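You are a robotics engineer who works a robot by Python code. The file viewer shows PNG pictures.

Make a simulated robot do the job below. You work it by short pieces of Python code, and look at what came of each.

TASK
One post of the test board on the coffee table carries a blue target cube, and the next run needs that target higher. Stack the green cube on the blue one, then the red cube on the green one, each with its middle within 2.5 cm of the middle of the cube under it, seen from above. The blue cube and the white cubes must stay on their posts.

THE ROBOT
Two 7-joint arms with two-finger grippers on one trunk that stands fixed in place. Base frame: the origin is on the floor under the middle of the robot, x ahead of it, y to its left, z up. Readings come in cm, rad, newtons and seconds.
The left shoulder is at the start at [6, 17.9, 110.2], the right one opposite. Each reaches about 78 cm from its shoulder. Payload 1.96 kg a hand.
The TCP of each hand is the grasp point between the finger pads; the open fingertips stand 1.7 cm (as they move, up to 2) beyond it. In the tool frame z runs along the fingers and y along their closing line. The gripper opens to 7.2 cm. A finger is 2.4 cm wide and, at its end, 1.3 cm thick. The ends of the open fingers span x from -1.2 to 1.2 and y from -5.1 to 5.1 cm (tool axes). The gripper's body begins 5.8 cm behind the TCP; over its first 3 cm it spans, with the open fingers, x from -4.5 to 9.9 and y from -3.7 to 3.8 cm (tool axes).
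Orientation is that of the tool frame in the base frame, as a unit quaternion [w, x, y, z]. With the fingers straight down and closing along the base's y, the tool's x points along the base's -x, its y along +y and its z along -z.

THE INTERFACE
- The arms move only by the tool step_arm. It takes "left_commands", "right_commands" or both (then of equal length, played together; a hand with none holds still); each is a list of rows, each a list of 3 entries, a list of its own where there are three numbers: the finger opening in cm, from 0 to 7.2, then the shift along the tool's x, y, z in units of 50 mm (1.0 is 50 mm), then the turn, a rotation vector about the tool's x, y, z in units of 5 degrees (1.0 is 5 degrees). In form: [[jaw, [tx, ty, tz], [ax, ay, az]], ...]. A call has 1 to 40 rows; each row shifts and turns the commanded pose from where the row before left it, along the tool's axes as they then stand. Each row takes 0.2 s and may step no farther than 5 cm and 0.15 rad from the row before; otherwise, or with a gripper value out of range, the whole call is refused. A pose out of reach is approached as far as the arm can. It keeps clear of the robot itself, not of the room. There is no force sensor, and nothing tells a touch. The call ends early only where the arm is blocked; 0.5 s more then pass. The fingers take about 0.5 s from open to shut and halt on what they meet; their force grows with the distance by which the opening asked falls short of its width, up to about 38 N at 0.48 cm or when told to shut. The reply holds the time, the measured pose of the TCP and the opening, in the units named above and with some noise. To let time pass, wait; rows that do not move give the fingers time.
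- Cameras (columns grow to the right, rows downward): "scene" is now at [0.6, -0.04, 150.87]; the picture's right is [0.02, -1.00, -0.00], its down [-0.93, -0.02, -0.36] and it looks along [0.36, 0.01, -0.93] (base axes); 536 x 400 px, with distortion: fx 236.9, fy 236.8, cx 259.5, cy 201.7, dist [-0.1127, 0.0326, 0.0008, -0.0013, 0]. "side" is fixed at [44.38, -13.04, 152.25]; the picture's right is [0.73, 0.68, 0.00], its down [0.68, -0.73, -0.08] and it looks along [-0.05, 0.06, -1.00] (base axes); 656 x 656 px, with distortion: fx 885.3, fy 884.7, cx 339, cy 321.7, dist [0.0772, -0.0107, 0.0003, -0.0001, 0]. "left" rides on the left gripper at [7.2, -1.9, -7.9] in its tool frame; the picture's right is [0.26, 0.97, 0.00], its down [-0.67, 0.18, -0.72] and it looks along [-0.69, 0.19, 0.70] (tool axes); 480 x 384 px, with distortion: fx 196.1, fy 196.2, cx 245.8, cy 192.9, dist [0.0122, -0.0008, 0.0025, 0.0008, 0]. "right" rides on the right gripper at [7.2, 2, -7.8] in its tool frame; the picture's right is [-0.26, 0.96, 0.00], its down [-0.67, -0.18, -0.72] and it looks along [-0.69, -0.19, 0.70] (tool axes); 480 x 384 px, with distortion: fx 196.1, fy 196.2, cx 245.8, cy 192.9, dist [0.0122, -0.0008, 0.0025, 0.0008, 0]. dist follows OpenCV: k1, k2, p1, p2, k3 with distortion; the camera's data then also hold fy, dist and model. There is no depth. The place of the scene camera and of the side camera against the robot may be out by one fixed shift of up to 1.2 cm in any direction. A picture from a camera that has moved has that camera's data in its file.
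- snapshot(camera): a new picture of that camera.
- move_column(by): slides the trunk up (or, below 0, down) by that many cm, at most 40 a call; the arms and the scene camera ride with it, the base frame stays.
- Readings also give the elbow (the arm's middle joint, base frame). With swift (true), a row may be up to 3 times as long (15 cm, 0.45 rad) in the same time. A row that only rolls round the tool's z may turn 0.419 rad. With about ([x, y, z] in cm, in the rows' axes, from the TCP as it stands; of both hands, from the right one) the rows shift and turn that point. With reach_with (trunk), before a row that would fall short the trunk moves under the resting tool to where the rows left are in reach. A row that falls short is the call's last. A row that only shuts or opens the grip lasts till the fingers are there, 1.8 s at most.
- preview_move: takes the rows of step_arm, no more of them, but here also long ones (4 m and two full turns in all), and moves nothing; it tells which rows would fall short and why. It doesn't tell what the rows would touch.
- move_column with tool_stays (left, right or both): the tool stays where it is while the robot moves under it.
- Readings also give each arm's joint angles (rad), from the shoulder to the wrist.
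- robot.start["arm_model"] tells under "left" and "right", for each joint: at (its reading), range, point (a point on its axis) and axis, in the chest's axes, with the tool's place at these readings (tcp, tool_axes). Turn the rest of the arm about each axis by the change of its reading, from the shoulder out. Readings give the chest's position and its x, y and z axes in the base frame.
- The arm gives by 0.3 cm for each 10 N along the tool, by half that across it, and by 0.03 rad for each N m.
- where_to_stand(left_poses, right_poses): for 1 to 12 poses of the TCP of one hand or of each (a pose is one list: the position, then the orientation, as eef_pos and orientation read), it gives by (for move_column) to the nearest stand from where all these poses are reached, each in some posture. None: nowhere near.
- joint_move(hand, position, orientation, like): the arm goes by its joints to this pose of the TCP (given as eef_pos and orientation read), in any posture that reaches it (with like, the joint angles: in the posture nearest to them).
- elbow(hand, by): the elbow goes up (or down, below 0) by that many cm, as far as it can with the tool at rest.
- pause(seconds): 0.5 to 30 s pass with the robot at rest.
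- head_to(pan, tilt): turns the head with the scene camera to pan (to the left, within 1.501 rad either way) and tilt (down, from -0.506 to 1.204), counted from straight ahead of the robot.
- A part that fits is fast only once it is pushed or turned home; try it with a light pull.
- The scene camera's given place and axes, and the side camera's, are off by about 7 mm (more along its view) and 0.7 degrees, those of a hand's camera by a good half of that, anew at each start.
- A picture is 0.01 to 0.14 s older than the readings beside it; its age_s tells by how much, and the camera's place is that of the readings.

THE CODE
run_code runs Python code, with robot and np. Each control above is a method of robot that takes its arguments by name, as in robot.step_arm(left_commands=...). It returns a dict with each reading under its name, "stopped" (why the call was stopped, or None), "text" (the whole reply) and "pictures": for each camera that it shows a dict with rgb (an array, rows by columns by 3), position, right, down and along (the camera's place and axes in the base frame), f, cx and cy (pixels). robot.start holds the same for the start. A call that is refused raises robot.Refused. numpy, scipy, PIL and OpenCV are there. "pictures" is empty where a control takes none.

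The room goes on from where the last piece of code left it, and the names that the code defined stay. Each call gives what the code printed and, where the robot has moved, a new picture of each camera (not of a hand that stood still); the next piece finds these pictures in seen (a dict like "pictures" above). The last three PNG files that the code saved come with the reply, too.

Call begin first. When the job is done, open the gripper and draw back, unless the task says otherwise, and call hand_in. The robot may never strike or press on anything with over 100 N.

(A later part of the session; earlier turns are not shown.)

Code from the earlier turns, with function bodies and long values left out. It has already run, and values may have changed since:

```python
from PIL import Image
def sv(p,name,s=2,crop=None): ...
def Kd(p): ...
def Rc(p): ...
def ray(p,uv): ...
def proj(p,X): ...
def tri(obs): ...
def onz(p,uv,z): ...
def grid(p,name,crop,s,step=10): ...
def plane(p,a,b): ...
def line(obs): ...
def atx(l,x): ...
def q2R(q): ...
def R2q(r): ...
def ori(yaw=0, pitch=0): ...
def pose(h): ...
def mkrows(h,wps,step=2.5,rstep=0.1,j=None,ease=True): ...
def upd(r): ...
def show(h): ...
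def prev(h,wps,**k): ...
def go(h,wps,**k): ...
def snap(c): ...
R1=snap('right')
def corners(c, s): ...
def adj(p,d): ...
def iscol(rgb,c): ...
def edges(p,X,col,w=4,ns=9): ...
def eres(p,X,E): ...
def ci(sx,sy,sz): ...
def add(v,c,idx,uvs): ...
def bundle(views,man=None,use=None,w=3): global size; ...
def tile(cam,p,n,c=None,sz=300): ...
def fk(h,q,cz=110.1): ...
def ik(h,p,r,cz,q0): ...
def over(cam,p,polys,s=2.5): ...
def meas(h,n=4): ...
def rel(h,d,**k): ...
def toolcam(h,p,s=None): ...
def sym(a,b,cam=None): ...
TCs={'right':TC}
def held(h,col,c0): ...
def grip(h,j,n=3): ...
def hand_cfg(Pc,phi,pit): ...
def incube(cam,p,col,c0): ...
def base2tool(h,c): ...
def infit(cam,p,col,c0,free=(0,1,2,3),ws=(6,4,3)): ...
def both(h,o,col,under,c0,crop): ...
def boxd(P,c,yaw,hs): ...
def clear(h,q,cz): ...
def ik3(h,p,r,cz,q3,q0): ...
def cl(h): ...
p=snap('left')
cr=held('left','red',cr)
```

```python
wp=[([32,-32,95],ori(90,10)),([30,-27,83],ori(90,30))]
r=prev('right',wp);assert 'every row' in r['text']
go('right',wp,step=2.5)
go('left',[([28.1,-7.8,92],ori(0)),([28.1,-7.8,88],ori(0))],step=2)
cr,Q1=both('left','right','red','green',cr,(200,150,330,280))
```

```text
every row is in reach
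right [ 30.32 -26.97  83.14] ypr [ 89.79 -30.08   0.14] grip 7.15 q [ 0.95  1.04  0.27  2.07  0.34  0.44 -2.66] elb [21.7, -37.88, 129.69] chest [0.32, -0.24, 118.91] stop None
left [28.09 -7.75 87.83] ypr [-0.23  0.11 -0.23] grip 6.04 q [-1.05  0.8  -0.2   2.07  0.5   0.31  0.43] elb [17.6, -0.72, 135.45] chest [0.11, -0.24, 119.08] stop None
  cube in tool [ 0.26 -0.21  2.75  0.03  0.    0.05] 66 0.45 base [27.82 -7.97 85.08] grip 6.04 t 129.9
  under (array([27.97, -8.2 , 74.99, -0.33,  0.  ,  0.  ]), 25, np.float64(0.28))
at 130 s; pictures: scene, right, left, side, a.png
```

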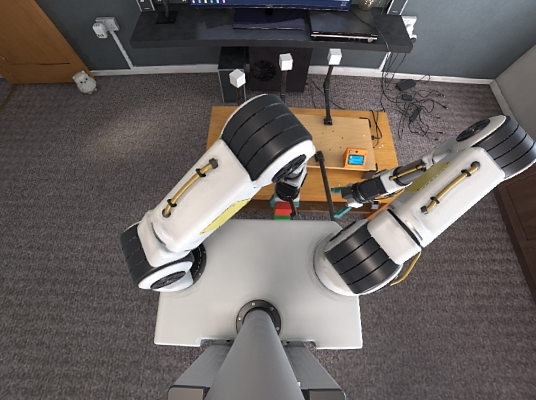

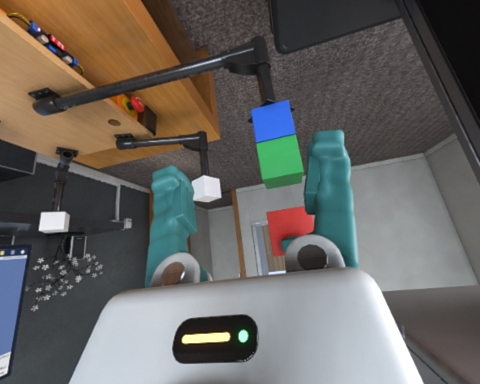

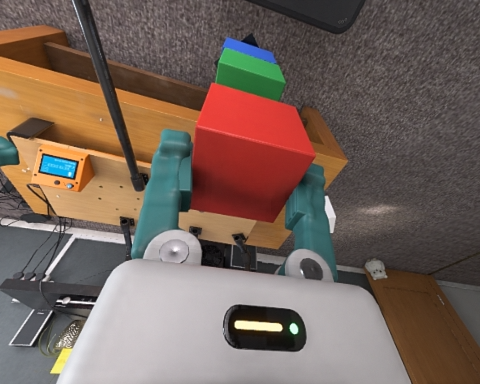

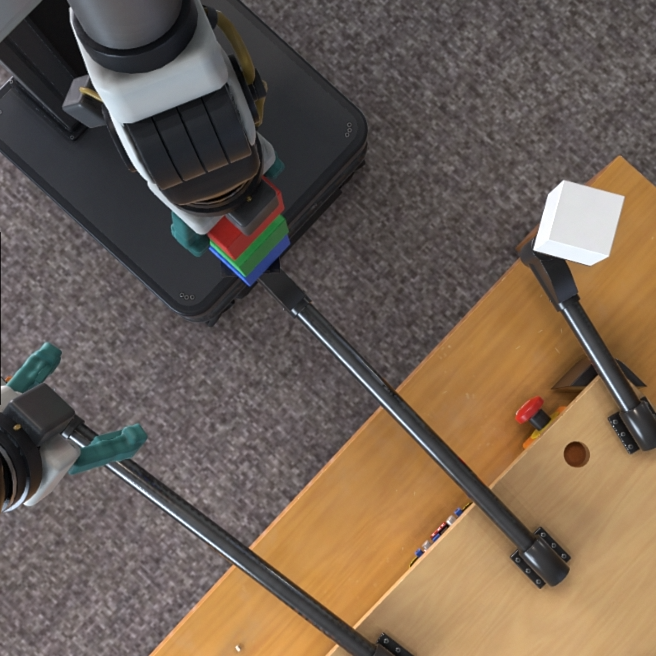

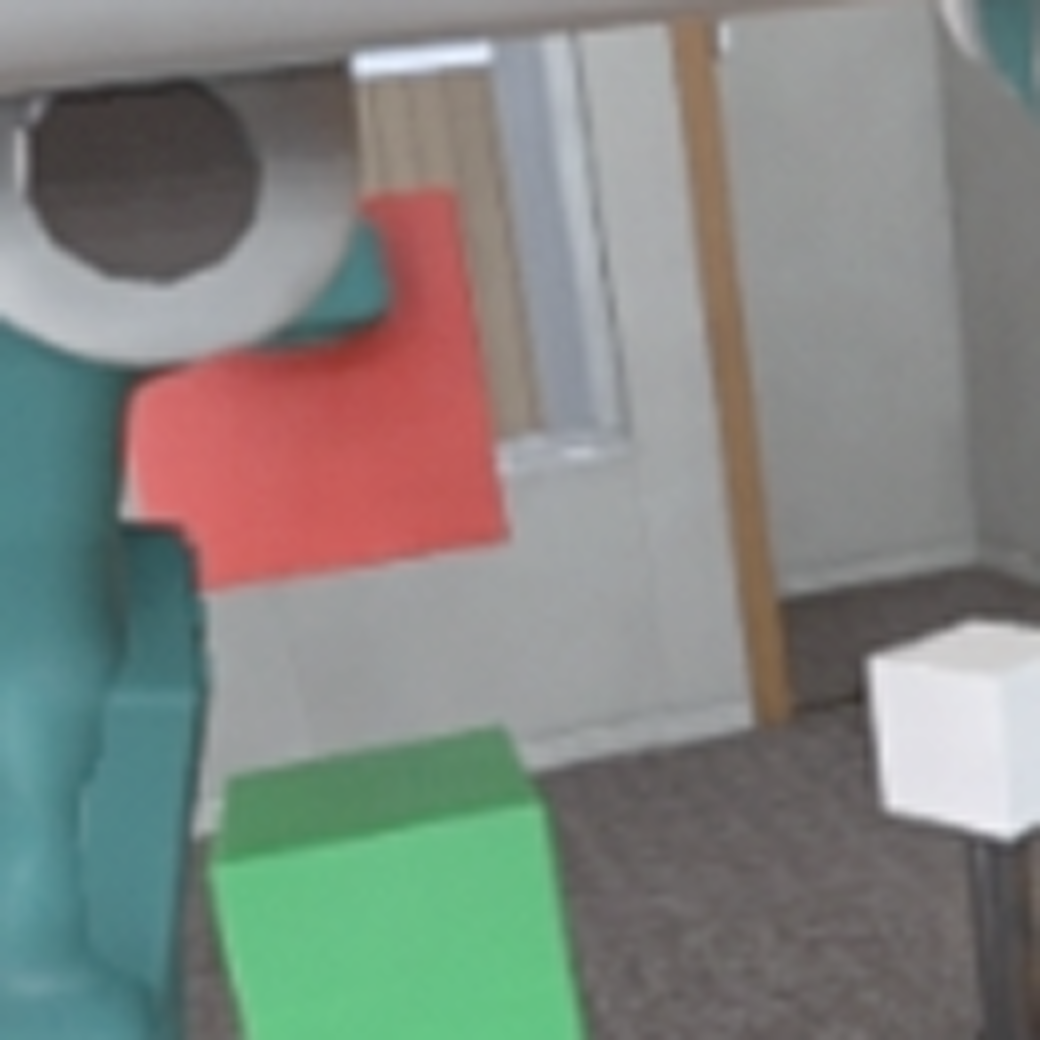

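```python
rel('left',[0.1,-0.15,-3.3],step=0.7)
cr,Q2=both('left','right','red','green',cr,(220,100,330,240))
grid(Q2,'b.png',(245,150,325,220),12,5)
```

```text
left [28.21 -7.92 84.61] ypr [-0.11  0.11 -0.23] grip 6.04 q [-1.01  0.91 -0.15  2.01  0.51  0.25  0.41] elb [18.93, -1.65, 133.05] chest [0.12, -0.25, 119.08] stop None
  cube in tool [ 0.26 -0.21  2.75  0.06  0.04  0.09] 64 0.37 base [27.94 -8.14 81.87] grip 6.04 t 131.5
  under (array([28.07, -8.1 , 74.96, -0.18,  0.  ,  0.  ]), 23, np.float64(0.2))
at 132 s; pictures: scene, left, side, a.png, b.png
```

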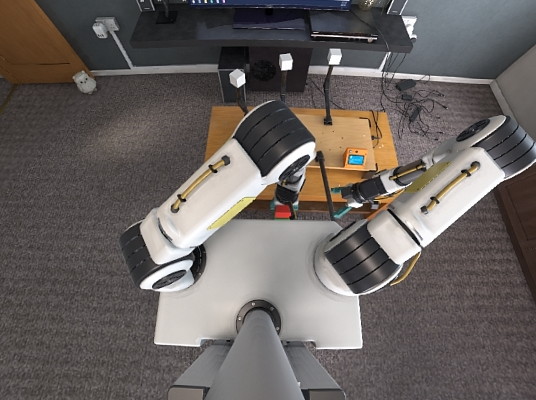

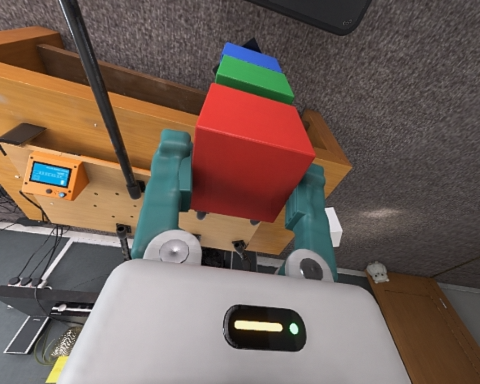

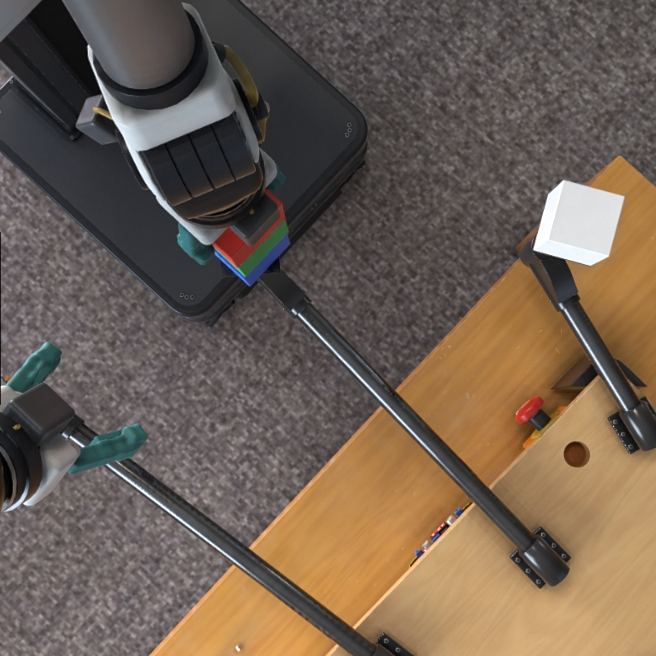

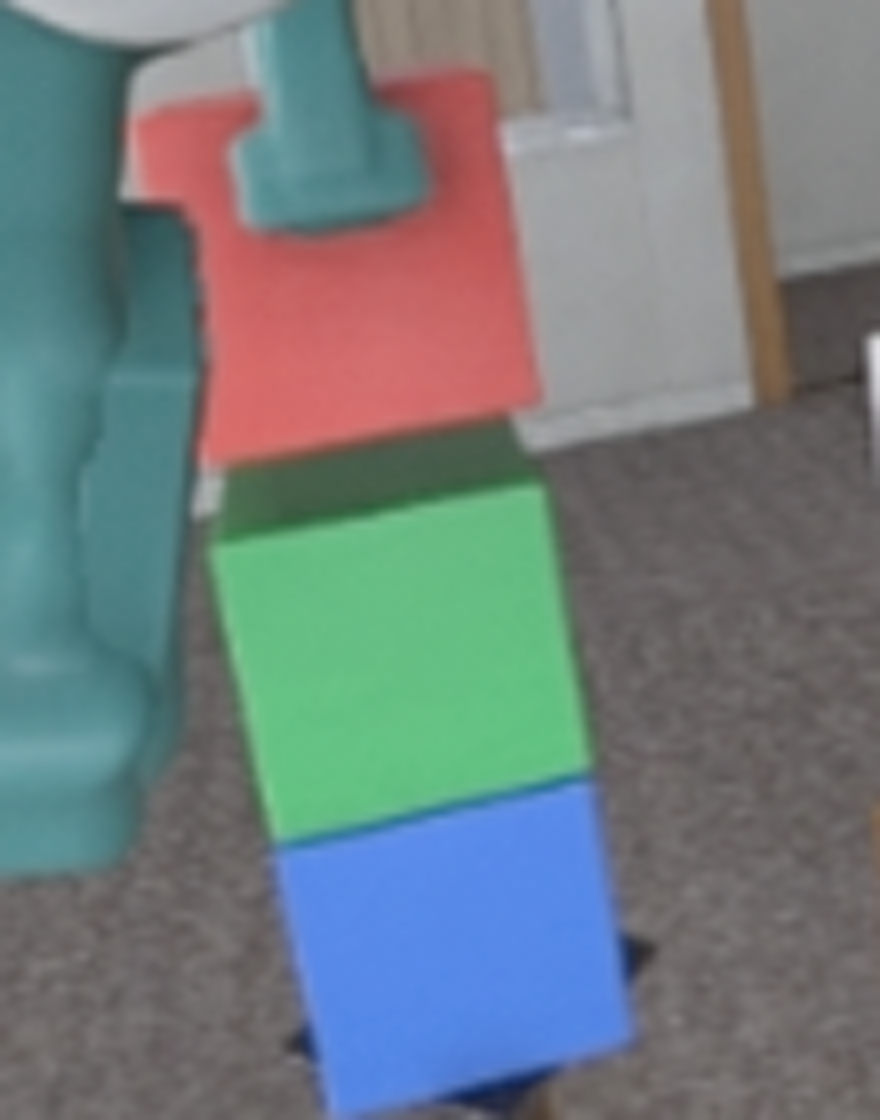

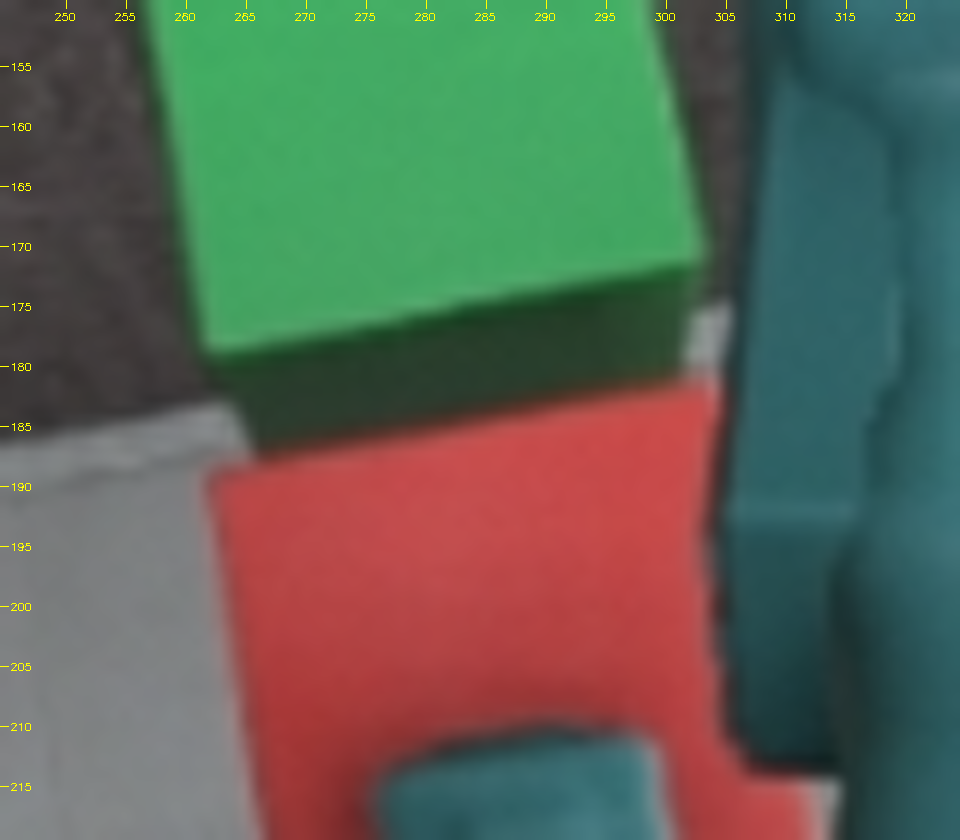

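```python
rel('left',[0,0,-0.95],step=0.25)
cr,Q3=both('left','right','red','green',cr,(220,100,330,240))
grid(Q3,'b.png',(245,150,325,220),12,5)
```

```text
left [28.06 -7.9  83.8 ] ypr [-0.12  0.23 -0.23] grip 6.04 q [-1.    0.94 -0.14  2.    0.52  0.24  0.41] elb [19.64, -2.04, 132.31] chest [0.12, -0.25, 119.08] stop None
  cube in tool [ 0.26 -0.21  2.75  0.07  0.    0.02] 64 0.4 base [27.78 -8.12 81.06] grip 6.04 t 132.7
  under (array([27.87, -8.07, 74.86, -0.37,  0.  ,  0.  ]), 23, np.float64(0.16))
at 133 s; pictures: scene, left, side, a.png, b.png
```

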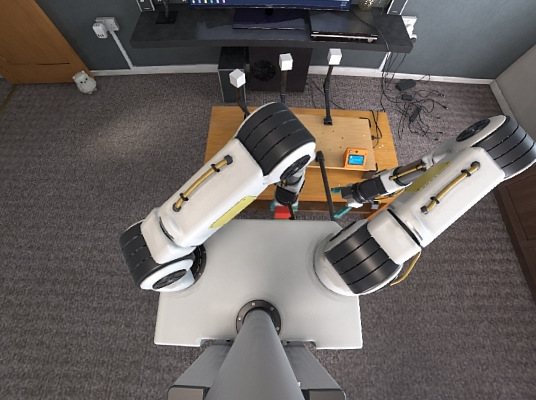

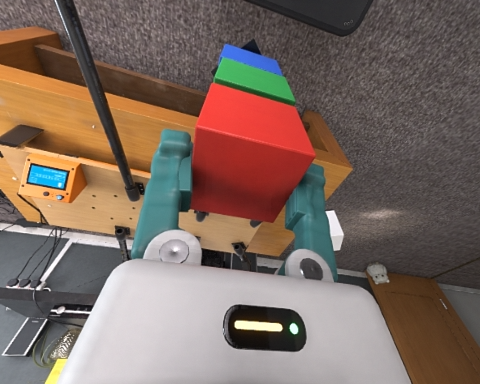

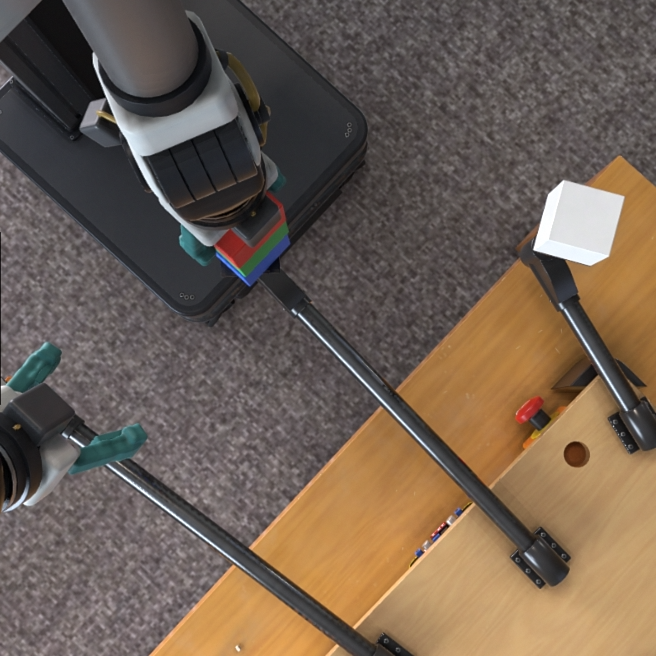

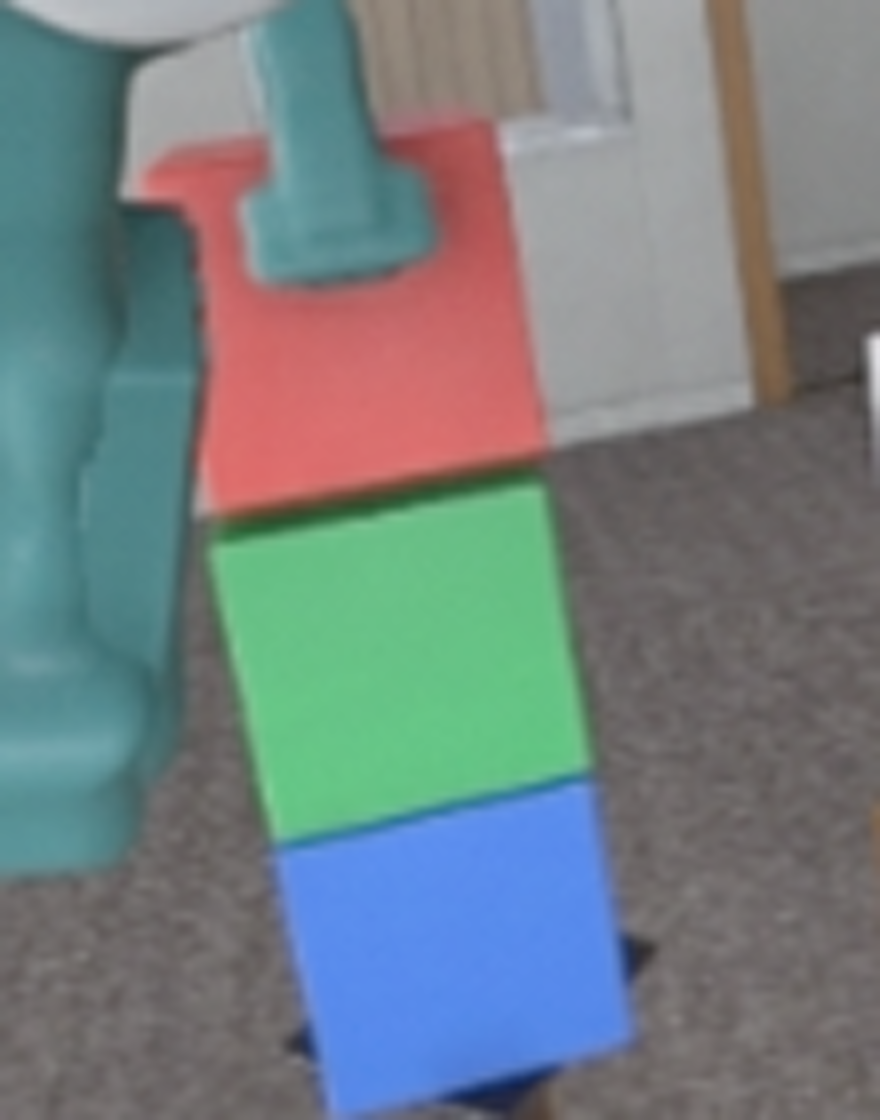

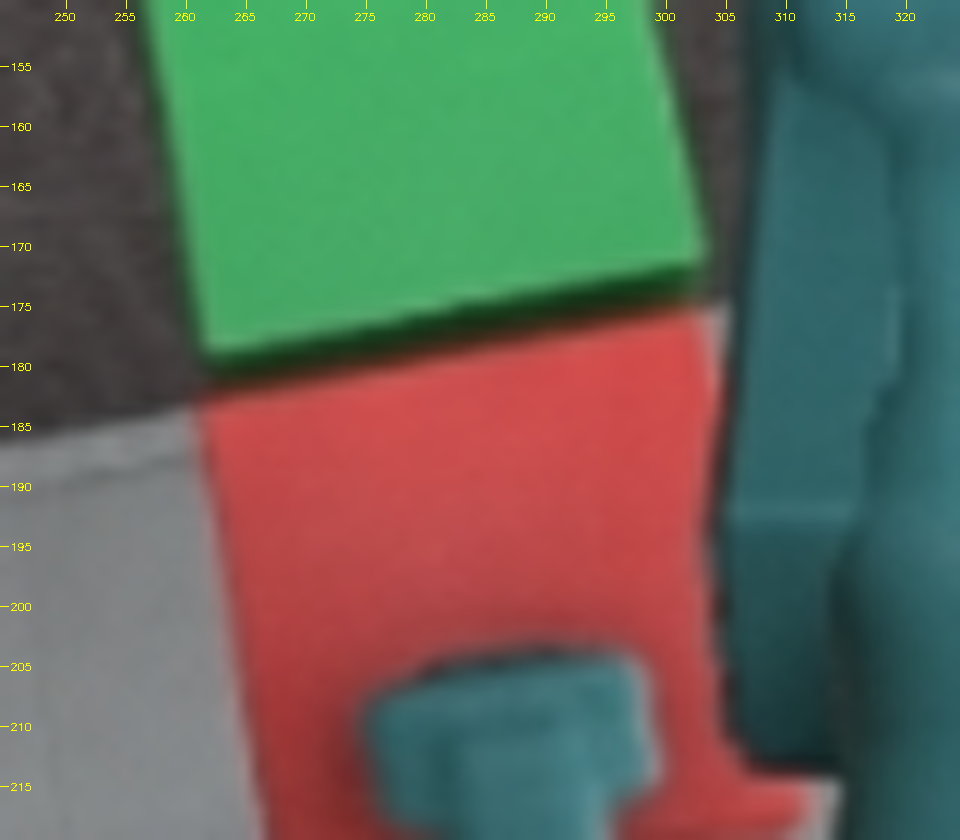

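```python
rel('left',[0,0,-0.46],step=0.15)
cr,Q4=both('left','right','red','green',cr,(220,100,330,240))
```

```text
left [28.11 -7.87 83.22] ypr [-0.11  0.11 -0.11] grip 6.04 q [-0.99  0.95 -0.14  1.99  0.52  0.23  0.41] elb [19.4, -1.93, 131.89] chest [0.11, -0.24, 119.08] stop None
  cube in tool [ 0.26 -0.2   2.75  0.01 -0.04 -0.08] 65 0.22 base [27.84 -8.08 80.47] grip 6.04 t 134.1
  under (array([27.9 , -8.05, 74.76, -0.32,  0.  ,  0.  ]), 23, np.float64(0.14))
at 134 s; pictures: scene, left, side, a.png
```

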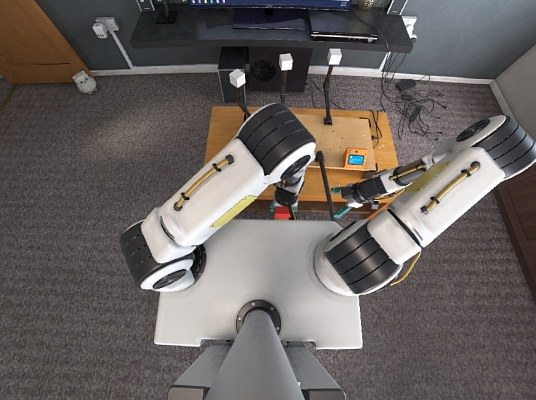

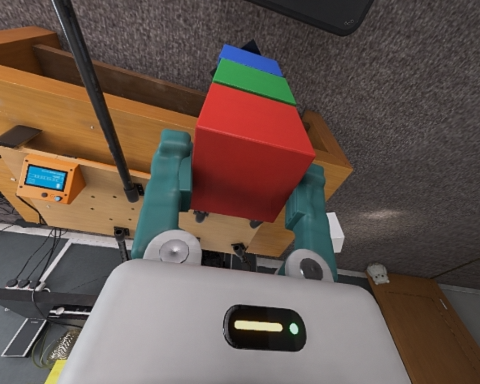

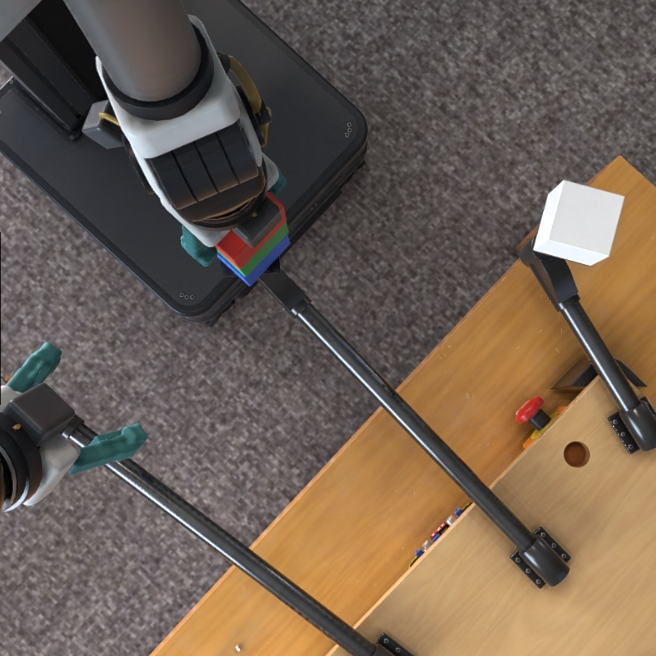

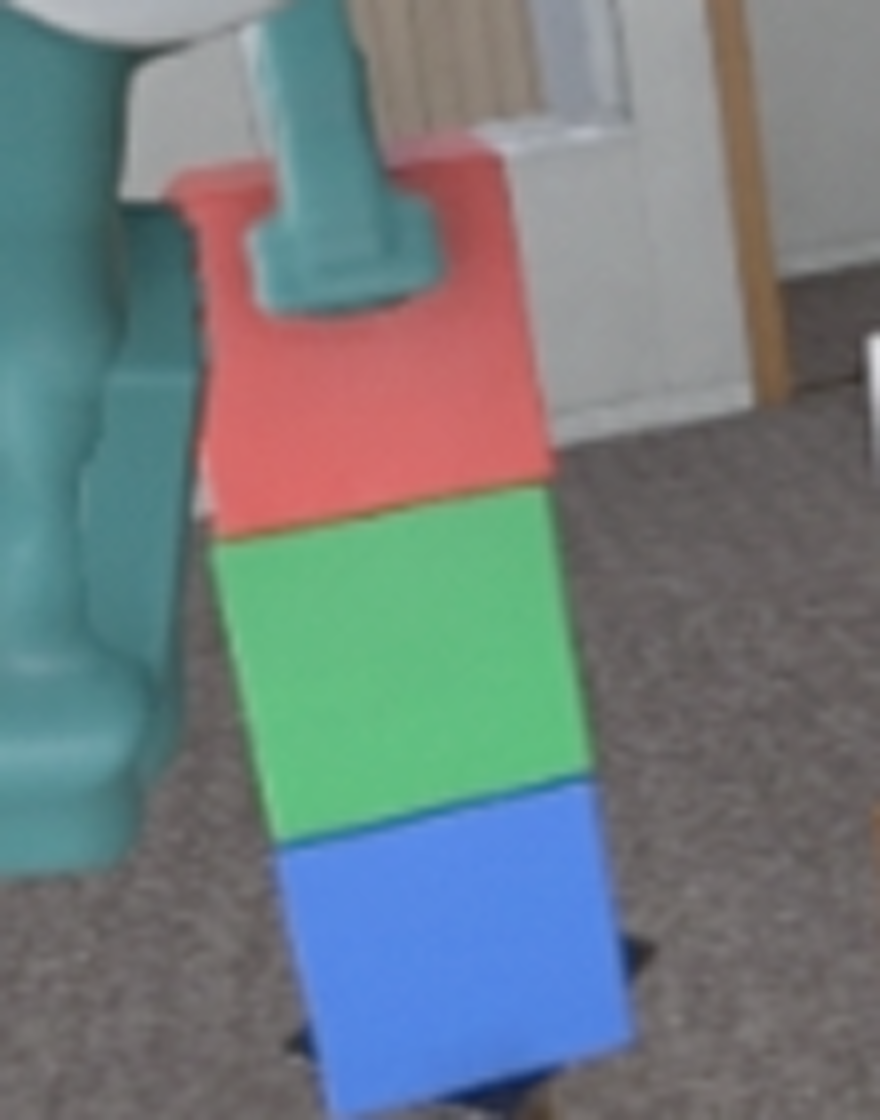

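```python
grip('left',6.45,3);grip('left',7.2,4);cr=held('left','red',cr)
rel('left',[0,0,1],step=0.3);c1=held('left','red',cr+[0,0,1,0,0,0])
assert c1[2]>3.4
rel('left',[0,0,8],step=1.0)
Lf=snap('left');Rf=snap('right');sv(Rf['rgb'][::-1,::-1],'a.png',2)
```

```text
left [28.09 -7.87 83.25] ypr [-0.11  0.11 -0.  ] grip 6.48 q [-0.99  0.95 -0.14  1.99  0.52  0.23  0.41] elb [19.4, -1.93, 131.89] chest [0.11, -0.25, 119.08] stop None
left [28.08 -7.86 83.17] ypr [-0.11  0.11 -0.  ] grip 7.19 q [-0.99  0.96 -0.14  1.99  0.52  0.23  0.41] elb [19.53, -1.88, 131.75] chest [0.11, -0.25, 119.08] stop None
  cube in tool [ 0.24 -0.19  2.72  0.02 -0.27 -0.25] 70 0.18 base [27.84 -8.05 80.45] grip 7.19 t 136.8
left [28.24 -7.88 84.24] ypr [-0.11  0.11 -0.  ] grip 7.19 q [-1.    0.93 -0.15  2.    0.51  0.25  0.41] elb [19.31, -1.8, 132.69] chest [0.12, -0.25, 119.08] stop None
  cube in tool [ 0.33 -0.18  3.67  0.07 -0.29 -0.18] 68 0.2 base [27.9  -8.06 80.57] grip 7.19 t 138.3
left [28.14 -7.94 92.19] ypr [-0.23  0.11 -0.  ] grip 7.19 q [-1.15  0.67 -0.3   2.12  0.48  0.42  0.46] elb [14.96, 0.46, 138.06] chest [0.09, -0.24, 119.07] stop None
at 140 s; pictures: scene, left, side, a.png
```

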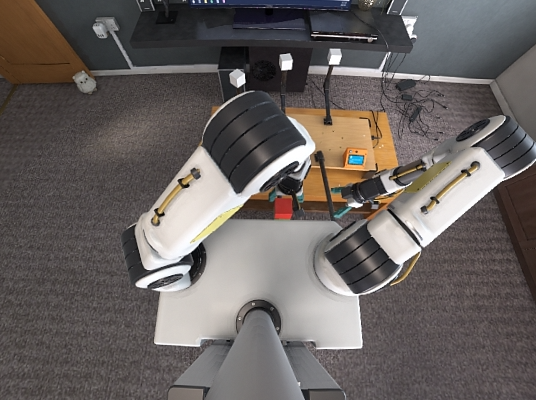

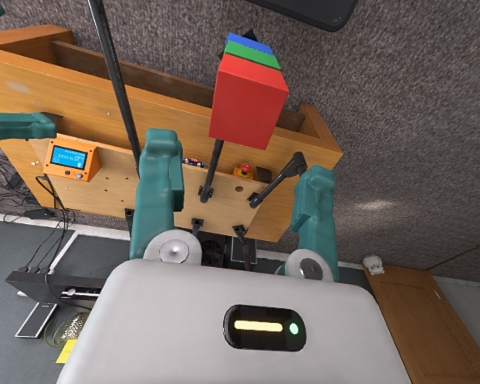

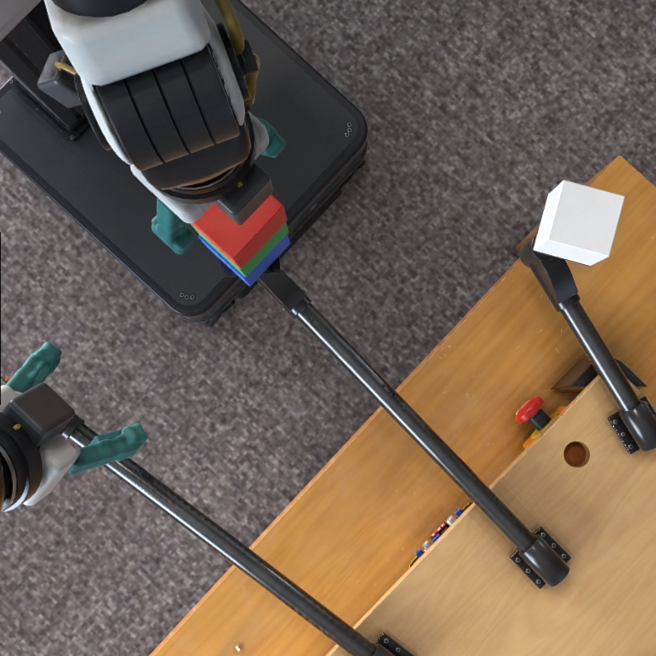

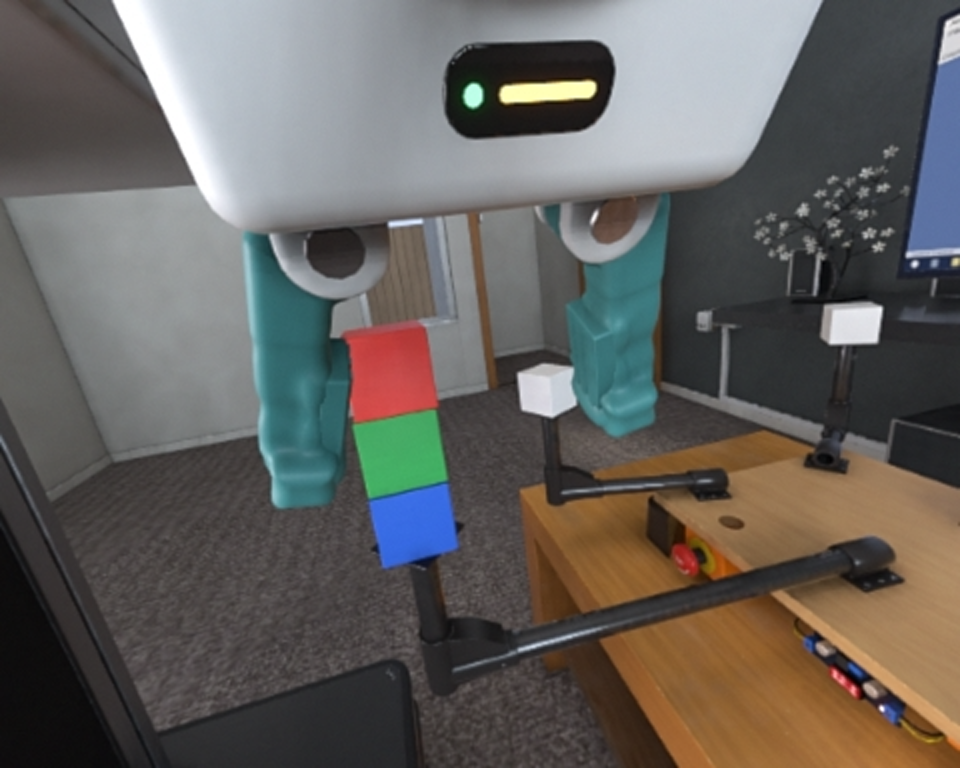

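```python
go('left',[([33,0,97],ori(0)),([36,28,101],ori(0))],step=2.5)
go('right',[([33,-32,92],ori(90,10)),([40,-38,96],ori(90))],step=2.5)
upd(robot.pause(seconds=4))
Sf=snap('side');Rg=snap('right')
for n,z in(('blue',69.0),('green',74.7),('red',80.4)):
    print(n,'left',infit('left',Lf,n,[27.85,-8,z,0],free=(0,1),ws=(4,3)),'right',infit('right',Rf,n,[27.85,-8,z,0],free=(0,1),ws=(4,3)))
print('red from side now',infit('side',Sf,'red',[27.85,-8,80.4,0],free=(0,1,3)))
Image.fromarray(np.hstack([R1['rgb'],Rg['rgb']])).save('a.png')
```

```text
left [ 35.85  28.13 100.84] ypr [ 0.34  0.   -0.23] grip 7.19 q [-0.21  0.35 -0.58  2.25  0.34  0.62 -0.62] elb [17.8, 17.09, 143.56] chest [0.17, -0.05, 119.24] stop None
right [ 39.79 -37.97  95.93] ypr [89.68 -0.16  0.  ] grip 7.15 q [ 0.45  0.63 -0.1   1.92  0.12  0.59 -2.2 ] elb [22.59, -26.28, 138.7] chest [0.22, -0.03, 119.28] stop None
blue left (array([27.96, -8.23, 69.  ,  0.  ,  0.  ,  0.  ]), 13, np.float64(0.12)) right (array([27.92, -8.01, 69.  ,  0.  ,  0.  ,  0.  ]), 25, np.float64(0.55))
green left (array([28.04, -7.99, 74.7 ,  0.  ,  0.  ,  0.  ]), 16, np.float64(0.17)) right (array([27.94, -7.58, 74.7 ,  0.  ,  0.  ,  0.  ]), 27, np.float64(0.49))
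red left (array([28.22, -7.99, 80.4 ,  0.  ,  0.  ,  0.  ]), 57, np.float64(0.55)) right (array([28.21, -7.02, 80.4 ,  0.  ,  0.  ,  0.  ]), 32, np.float64(1.26))
red from side now (array([28.07, -7.71, 80.4 ,  0.36,  0.  ,  0.  ]), 55, np.float64(0.49))
at 152 s; pictures: scene, right, left, side, a.png
```

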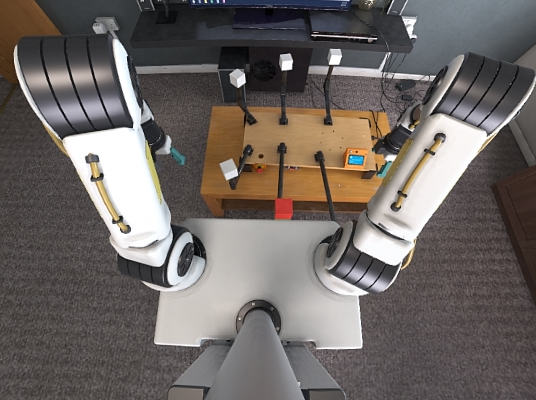

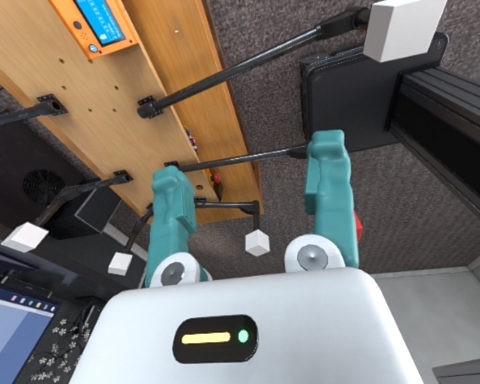

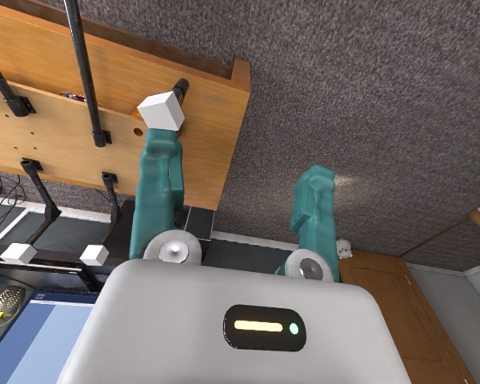

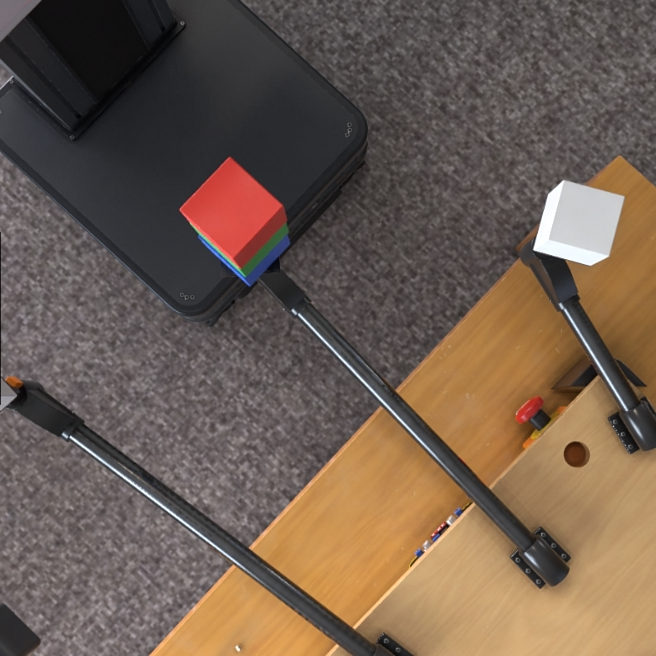

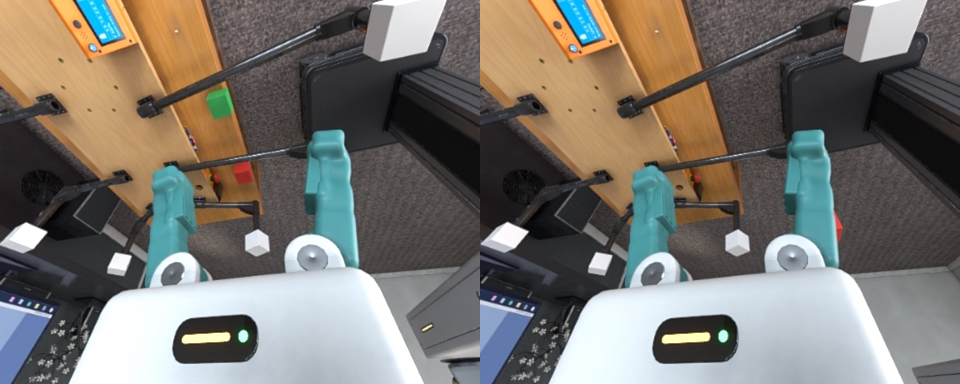

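Request:
hand_in()

```text
Handed in.
```

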